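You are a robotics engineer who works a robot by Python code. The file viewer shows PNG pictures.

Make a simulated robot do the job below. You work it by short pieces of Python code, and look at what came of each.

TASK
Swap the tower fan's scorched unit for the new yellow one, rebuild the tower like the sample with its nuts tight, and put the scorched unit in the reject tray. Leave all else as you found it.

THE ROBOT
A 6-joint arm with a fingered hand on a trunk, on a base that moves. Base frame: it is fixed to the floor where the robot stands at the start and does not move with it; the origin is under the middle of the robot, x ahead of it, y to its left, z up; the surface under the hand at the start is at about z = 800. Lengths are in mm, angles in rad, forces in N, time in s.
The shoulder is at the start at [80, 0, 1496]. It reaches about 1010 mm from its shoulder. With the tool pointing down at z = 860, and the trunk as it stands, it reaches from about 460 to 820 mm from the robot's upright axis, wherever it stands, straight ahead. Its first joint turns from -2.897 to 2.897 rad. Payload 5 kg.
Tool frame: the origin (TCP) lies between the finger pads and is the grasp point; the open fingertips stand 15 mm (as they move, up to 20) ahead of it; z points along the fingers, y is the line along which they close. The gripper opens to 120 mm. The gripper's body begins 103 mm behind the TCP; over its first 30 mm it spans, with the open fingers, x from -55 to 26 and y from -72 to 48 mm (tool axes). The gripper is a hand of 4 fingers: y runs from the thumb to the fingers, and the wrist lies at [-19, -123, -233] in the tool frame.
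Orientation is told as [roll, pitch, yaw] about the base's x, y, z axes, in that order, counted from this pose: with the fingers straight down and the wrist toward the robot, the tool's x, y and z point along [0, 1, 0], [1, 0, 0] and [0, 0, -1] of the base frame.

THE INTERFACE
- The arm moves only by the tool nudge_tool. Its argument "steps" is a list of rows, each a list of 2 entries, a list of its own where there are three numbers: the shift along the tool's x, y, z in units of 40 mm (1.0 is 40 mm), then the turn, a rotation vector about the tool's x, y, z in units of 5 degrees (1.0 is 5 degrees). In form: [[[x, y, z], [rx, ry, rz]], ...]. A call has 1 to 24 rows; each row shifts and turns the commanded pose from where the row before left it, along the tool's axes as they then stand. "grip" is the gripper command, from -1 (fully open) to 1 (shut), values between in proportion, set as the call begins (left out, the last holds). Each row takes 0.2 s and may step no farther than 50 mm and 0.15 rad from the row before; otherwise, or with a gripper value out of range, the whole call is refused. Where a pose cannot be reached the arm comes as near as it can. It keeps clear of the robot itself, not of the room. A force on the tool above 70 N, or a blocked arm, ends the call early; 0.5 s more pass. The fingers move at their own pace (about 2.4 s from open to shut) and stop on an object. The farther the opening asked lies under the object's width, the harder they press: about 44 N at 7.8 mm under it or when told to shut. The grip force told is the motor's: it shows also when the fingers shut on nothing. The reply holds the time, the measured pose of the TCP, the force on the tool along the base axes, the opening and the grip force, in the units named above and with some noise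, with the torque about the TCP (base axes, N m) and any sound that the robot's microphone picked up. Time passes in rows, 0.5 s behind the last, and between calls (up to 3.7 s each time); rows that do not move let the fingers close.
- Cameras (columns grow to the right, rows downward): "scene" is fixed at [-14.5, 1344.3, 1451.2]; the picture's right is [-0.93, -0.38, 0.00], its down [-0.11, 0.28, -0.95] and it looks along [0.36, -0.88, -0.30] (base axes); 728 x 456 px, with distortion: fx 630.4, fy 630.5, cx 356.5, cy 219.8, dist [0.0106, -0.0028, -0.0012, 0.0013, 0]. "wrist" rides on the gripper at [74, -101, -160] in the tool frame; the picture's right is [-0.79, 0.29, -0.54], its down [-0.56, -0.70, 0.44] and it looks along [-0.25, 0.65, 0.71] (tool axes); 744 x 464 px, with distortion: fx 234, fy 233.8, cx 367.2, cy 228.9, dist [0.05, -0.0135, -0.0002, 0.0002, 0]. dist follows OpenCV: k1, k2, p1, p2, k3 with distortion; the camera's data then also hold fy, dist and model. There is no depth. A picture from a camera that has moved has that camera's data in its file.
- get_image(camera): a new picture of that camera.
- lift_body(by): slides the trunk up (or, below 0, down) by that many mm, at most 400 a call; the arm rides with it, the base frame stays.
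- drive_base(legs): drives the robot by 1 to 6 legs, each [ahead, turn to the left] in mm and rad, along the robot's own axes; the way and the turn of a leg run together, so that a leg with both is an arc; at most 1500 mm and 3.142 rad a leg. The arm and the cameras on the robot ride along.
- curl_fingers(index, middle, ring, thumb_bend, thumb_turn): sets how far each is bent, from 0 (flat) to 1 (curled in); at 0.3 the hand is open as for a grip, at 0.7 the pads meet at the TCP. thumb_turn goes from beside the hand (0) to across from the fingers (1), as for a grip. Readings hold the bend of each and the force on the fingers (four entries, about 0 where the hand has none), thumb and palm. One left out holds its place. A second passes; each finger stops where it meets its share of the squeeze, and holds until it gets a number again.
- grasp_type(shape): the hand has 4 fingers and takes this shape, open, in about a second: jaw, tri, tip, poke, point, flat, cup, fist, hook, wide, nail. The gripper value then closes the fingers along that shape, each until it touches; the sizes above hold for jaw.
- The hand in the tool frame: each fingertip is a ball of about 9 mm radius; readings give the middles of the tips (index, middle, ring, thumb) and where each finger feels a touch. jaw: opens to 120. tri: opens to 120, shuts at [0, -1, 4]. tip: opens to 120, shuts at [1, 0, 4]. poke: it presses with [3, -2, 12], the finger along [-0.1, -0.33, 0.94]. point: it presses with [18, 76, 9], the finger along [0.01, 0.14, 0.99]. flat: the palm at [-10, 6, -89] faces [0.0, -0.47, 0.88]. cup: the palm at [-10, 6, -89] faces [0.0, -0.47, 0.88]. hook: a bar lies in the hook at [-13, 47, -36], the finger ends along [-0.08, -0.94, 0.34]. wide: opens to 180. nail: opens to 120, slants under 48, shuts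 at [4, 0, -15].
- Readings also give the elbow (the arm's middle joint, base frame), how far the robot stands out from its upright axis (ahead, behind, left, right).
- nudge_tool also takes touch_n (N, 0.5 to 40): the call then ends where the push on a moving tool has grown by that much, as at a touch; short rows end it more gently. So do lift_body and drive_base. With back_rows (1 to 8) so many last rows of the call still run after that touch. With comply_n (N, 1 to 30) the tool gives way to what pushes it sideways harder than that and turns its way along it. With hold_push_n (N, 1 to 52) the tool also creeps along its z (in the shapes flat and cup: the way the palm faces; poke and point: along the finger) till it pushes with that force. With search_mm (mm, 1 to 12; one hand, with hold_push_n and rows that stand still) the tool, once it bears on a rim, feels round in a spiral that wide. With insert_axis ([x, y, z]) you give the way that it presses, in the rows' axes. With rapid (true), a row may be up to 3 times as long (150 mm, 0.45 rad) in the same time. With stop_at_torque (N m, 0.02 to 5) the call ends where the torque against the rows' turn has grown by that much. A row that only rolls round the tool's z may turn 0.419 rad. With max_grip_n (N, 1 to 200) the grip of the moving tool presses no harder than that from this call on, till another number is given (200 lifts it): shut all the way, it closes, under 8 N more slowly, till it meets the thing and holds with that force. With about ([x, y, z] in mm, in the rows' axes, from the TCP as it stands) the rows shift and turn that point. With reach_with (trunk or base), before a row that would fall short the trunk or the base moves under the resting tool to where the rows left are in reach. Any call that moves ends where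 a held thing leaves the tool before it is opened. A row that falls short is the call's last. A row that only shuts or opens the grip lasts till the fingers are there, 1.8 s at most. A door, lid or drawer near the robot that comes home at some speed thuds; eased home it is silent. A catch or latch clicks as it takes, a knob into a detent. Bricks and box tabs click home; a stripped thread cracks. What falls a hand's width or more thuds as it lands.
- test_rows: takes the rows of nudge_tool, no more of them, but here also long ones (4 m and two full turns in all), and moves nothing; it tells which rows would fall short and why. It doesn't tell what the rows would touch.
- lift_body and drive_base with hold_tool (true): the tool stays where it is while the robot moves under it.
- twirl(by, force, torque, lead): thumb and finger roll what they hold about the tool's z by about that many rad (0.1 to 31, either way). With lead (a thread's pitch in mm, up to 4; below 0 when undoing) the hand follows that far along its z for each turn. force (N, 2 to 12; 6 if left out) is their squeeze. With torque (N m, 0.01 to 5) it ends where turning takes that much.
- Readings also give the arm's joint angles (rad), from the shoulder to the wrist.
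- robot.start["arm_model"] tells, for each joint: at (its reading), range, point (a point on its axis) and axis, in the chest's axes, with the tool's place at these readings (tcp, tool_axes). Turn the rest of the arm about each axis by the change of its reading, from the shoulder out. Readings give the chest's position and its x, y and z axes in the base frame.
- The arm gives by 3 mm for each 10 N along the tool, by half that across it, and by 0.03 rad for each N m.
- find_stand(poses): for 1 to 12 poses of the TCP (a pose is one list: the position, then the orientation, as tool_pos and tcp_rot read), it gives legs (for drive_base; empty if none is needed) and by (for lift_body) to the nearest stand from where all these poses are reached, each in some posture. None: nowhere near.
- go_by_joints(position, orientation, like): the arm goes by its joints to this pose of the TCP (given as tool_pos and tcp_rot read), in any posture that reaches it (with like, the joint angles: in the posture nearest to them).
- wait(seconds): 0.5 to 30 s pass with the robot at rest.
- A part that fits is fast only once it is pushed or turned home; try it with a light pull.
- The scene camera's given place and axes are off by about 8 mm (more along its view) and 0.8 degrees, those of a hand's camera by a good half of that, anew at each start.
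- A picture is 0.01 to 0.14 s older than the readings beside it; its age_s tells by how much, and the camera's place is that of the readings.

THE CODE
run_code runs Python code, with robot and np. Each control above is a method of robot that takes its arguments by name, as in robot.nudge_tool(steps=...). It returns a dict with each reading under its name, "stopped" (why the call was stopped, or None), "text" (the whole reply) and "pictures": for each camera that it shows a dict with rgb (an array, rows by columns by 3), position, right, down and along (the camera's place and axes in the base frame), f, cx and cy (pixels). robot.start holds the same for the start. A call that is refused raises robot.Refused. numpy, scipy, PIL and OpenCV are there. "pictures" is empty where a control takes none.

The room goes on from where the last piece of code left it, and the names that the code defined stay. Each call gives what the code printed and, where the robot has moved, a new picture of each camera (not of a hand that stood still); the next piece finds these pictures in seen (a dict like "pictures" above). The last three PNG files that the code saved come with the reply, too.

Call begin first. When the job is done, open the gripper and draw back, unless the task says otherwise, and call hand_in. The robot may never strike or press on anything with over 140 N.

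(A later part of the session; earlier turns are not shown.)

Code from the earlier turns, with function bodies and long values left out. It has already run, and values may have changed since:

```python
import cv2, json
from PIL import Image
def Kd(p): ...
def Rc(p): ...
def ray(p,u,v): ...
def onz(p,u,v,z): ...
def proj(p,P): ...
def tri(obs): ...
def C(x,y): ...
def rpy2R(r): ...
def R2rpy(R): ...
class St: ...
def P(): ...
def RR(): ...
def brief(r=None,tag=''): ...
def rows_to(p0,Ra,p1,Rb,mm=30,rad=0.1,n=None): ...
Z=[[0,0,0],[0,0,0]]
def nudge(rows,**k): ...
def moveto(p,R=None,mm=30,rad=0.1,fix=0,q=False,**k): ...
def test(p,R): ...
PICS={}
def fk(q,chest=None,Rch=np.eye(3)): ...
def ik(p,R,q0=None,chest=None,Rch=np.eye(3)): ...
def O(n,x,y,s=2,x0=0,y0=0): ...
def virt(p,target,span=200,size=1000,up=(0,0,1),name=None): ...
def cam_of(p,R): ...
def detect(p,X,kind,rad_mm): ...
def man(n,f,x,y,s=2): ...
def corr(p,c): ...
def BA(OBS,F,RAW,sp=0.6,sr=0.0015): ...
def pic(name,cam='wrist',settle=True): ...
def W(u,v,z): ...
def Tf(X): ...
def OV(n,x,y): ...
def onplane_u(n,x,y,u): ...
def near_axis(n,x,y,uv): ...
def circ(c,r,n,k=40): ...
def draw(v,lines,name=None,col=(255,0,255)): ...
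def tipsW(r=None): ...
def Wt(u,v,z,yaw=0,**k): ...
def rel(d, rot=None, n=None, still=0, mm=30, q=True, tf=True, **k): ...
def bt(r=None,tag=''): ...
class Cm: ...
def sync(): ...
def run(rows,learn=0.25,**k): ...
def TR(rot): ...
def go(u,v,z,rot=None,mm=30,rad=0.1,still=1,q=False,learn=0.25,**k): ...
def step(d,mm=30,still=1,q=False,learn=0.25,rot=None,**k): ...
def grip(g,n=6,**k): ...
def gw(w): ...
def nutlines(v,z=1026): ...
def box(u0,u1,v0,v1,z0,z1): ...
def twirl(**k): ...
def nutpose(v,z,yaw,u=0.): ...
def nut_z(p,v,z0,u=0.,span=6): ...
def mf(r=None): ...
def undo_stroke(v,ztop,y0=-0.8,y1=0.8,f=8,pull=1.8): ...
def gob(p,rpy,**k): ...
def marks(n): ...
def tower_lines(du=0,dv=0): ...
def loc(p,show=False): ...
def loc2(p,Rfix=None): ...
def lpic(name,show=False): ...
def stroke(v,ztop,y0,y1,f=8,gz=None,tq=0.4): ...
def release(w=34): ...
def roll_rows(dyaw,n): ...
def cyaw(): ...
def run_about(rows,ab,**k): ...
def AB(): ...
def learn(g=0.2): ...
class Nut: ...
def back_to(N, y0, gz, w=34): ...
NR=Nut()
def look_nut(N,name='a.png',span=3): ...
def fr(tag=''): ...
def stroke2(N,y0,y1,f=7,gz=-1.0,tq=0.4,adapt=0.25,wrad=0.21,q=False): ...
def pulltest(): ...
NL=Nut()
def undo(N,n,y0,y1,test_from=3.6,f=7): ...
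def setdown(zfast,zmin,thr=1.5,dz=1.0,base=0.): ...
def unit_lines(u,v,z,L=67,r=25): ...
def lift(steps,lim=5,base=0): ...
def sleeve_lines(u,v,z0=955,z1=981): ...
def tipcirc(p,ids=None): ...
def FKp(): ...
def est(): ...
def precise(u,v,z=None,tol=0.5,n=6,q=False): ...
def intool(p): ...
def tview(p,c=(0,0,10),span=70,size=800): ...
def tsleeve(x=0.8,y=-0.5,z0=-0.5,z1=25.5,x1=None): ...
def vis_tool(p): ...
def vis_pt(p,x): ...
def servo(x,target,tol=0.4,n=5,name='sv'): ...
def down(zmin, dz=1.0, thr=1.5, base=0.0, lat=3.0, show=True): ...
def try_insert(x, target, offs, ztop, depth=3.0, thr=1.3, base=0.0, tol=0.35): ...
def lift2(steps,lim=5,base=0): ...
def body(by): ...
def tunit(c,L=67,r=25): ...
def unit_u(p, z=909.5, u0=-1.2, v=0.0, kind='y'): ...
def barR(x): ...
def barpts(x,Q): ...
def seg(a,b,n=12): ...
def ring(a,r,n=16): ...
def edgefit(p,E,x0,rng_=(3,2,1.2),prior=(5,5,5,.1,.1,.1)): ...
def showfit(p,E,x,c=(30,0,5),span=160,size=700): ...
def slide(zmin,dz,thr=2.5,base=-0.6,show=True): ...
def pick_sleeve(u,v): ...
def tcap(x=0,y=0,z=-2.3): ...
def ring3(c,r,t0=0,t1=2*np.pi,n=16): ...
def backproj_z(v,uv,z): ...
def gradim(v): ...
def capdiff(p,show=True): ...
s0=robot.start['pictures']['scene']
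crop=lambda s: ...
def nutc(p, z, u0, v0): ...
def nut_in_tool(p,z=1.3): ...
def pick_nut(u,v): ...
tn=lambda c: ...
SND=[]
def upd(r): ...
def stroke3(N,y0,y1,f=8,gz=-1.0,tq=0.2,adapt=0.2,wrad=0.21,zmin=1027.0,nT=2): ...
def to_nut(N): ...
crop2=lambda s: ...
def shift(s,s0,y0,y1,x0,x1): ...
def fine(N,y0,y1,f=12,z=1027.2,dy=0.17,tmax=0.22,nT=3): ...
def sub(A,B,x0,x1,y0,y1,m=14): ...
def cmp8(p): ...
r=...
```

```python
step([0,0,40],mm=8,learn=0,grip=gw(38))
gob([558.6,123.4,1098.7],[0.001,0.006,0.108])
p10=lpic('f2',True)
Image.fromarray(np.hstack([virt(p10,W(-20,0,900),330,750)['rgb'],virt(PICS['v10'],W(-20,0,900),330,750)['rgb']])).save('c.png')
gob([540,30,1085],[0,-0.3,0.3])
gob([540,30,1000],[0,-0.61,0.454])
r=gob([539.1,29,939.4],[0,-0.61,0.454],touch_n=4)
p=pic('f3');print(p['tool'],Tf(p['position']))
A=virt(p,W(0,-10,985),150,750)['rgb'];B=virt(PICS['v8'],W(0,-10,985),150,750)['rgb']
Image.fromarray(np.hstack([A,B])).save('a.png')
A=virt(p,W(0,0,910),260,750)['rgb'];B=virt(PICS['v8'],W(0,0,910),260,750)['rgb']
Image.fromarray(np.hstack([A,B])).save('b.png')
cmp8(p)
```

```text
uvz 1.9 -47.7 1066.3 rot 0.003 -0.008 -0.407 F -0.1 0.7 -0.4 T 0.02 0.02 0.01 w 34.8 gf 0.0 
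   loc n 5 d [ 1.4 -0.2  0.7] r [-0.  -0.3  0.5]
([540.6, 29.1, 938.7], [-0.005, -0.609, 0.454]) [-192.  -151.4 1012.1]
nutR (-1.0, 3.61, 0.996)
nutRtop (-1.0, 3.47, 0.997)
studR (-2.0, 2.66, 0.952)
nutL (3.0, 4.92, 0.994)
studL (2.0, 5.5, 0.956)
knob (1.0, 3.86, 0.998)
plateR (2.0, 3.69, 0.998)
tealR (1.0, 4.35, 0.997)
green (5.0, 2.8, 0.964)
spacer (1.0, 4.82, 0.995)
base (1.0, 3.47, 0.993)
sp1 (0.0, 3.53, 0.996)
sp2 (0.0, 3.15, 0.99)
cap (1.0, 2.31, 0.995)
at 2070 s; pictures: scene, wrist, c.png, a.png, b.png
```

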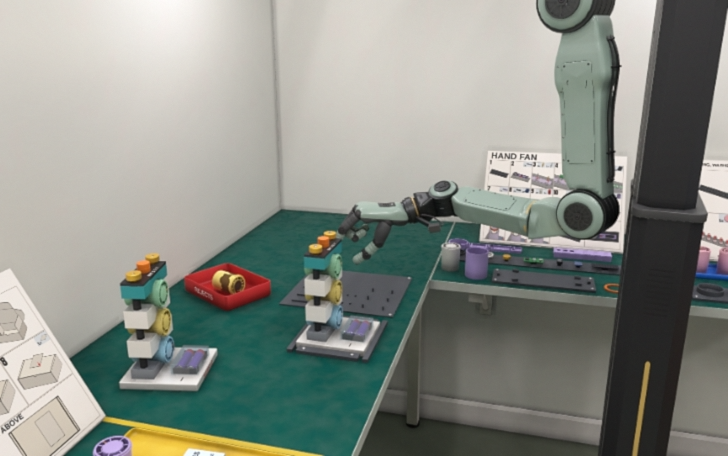

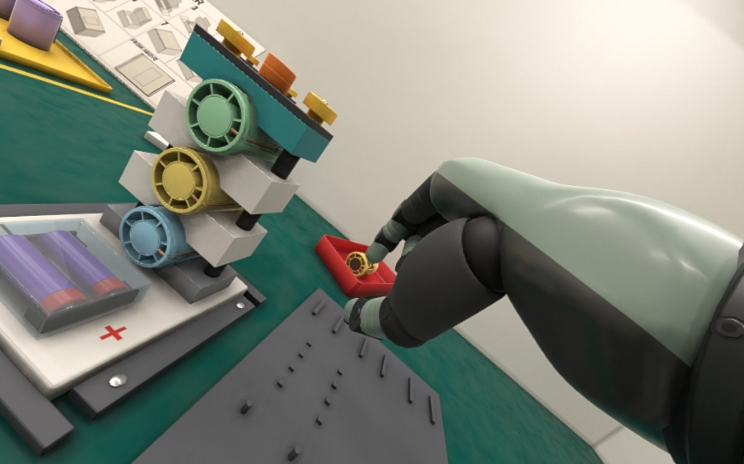

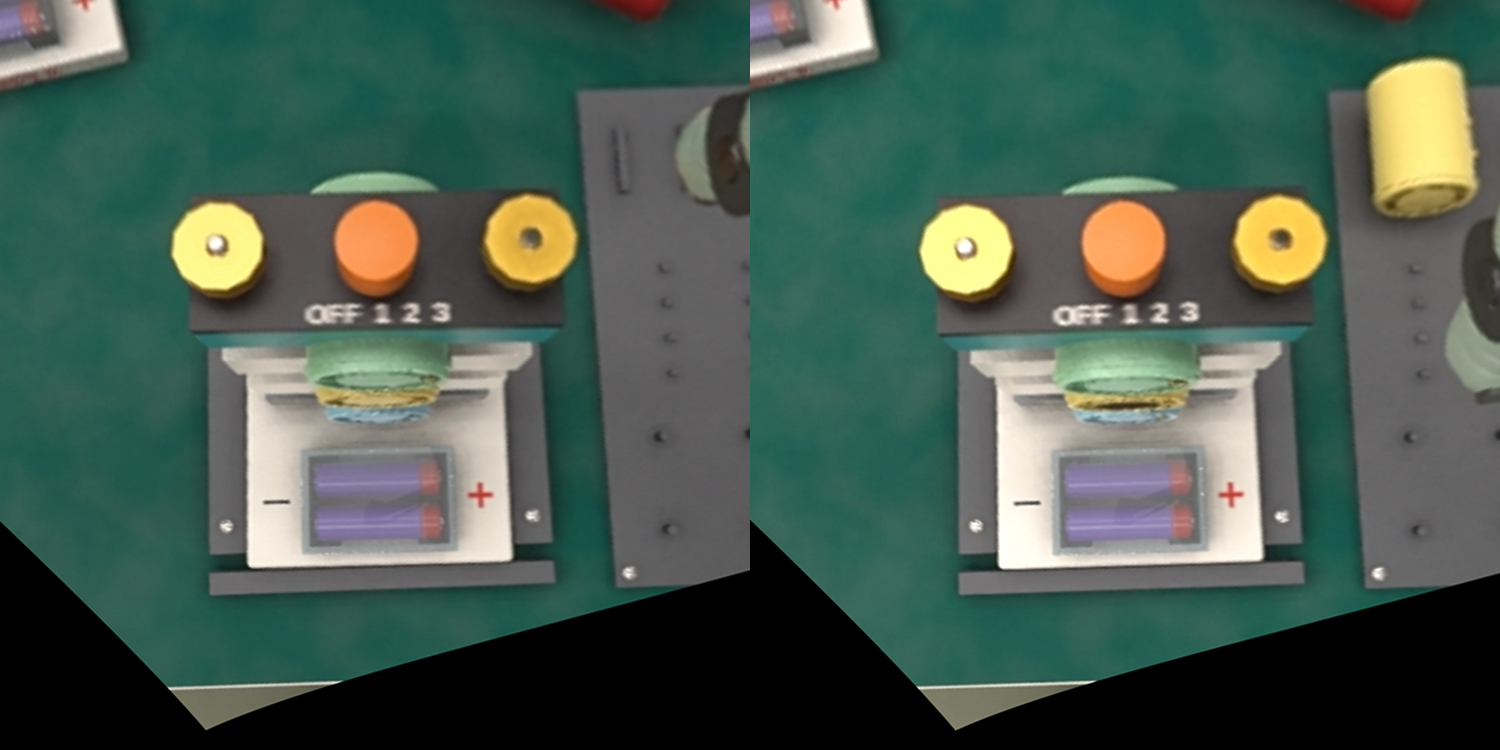

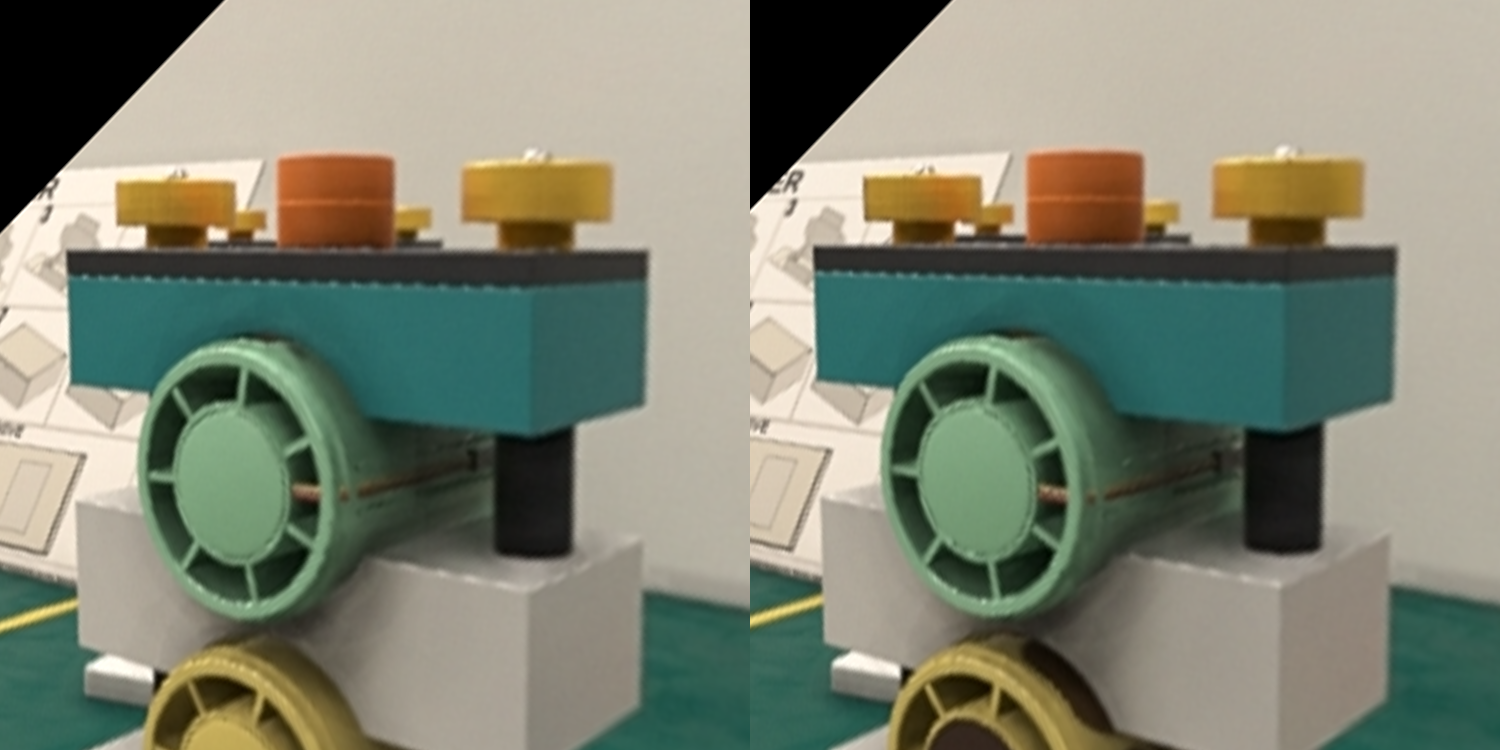

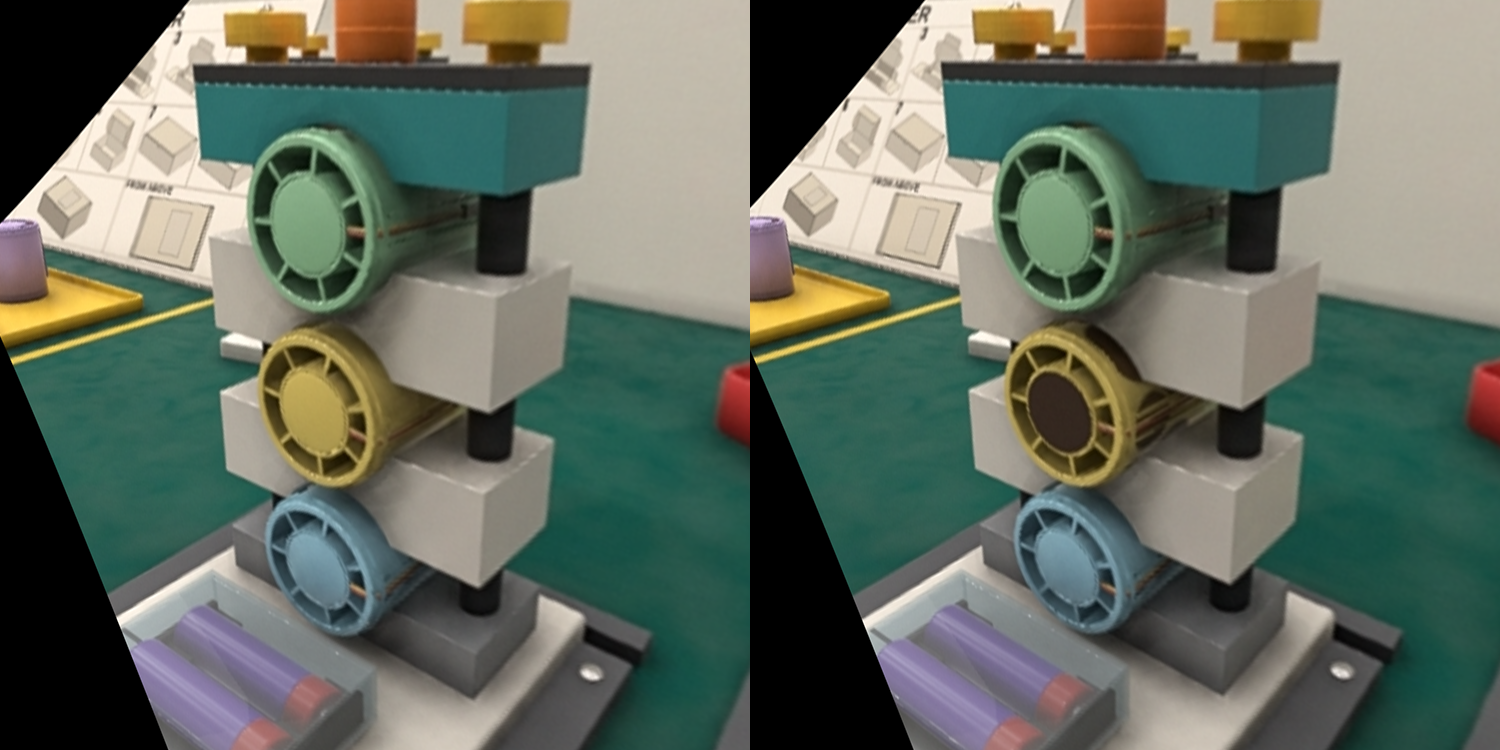

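```python
gob([540,30,1000],[0,-0.61,0.454])
gob([540,30,1095],[0,-0.3,0.3])
gob([471,117,1150],[0,0,0])
upd(robot.grasp_type(shape='jaw'))
r=run([Z]*8,grip=-1,max_grip_n=200,learn=0);bt(r)
upd(robot.wait(seconds=3))
p=pic('f4')
s=robot.get_image(camera='scene')['pictures']['scene']
d=np.abs(cv2.GaussianBlur(s['rgb'].astype(np.float32),(0,0),1)-cv2.GaussianBlur(s0['rgb'].astype(np.float32),(0,0),1)).max(2)
Image.fromarray(np.vstack([np.hstack([s0['rgb'],s['rgb']]),np.hstack([np.dstack([np.clip(d*3,0,255).astype(np.uint8)]*3),cv2.resize(s['rgb'][220:400,105:392],(728,456),interpolation=cv2.INTER_CUBIC)])])).save('a.png')
Image.fromarray(np.hstack([p['rgb'],PICS['v1']['rgb']])).save('b.png')
print(SND)
```

```text
uvz -63.0 -71.3 1147.6 rot 0.006 -0.011 -0.105 F 0.6 0.2 0.2 T -0.02 0.00 0.00 w 113.4 gf 0.0 
[]
at 2083 s; pictures: scene, wrist, a.png, b.png
```

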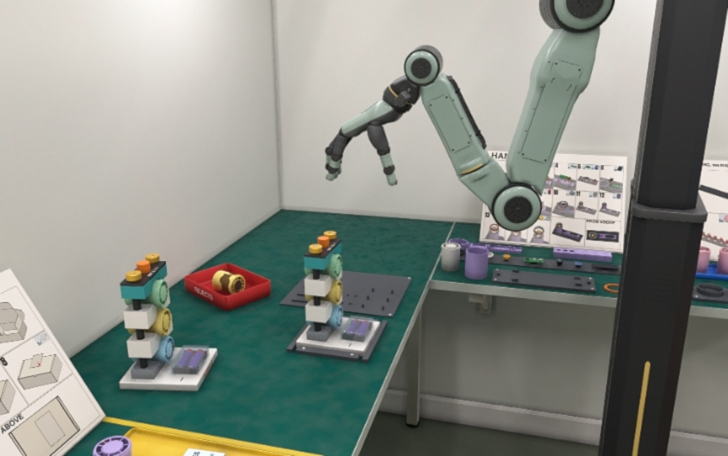

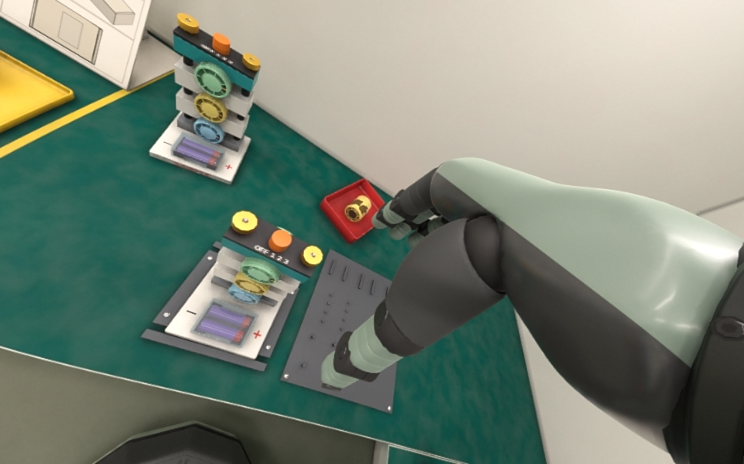

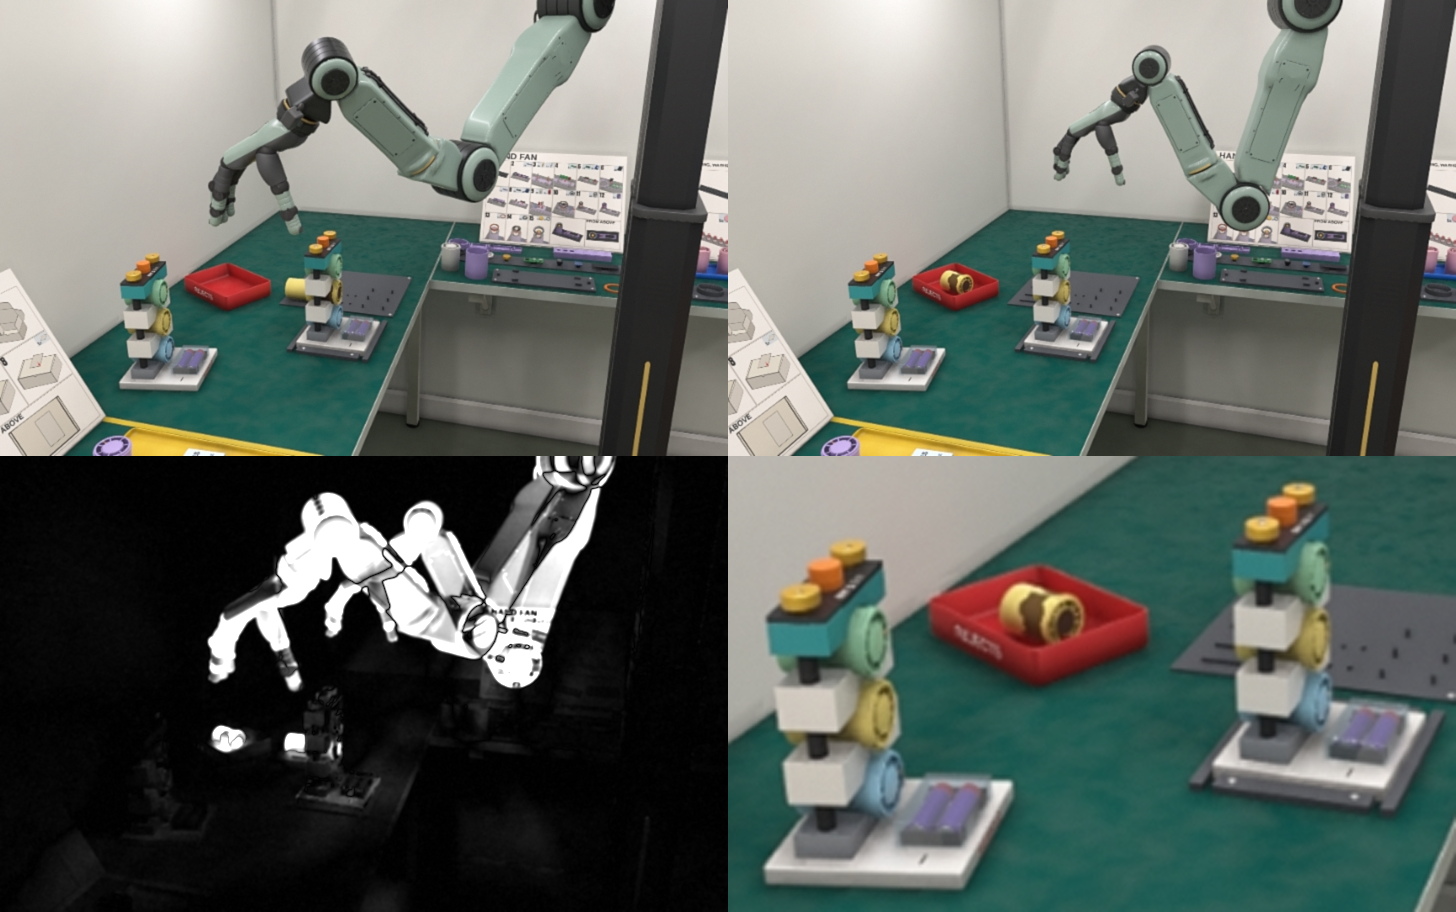

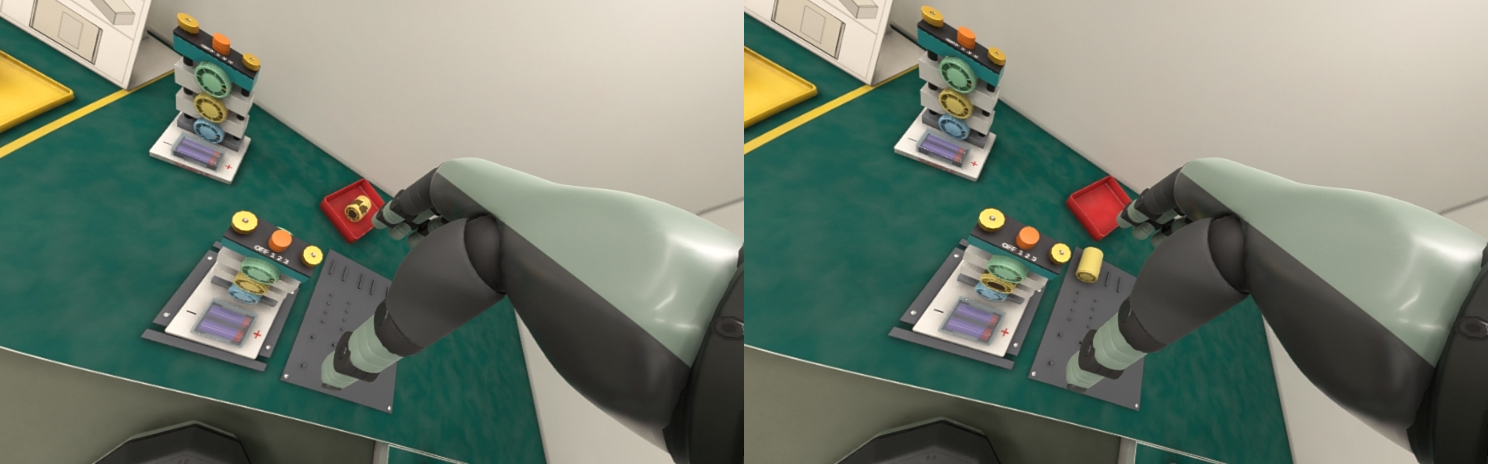

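Request:
hand_in()

```text
Handed in.
```

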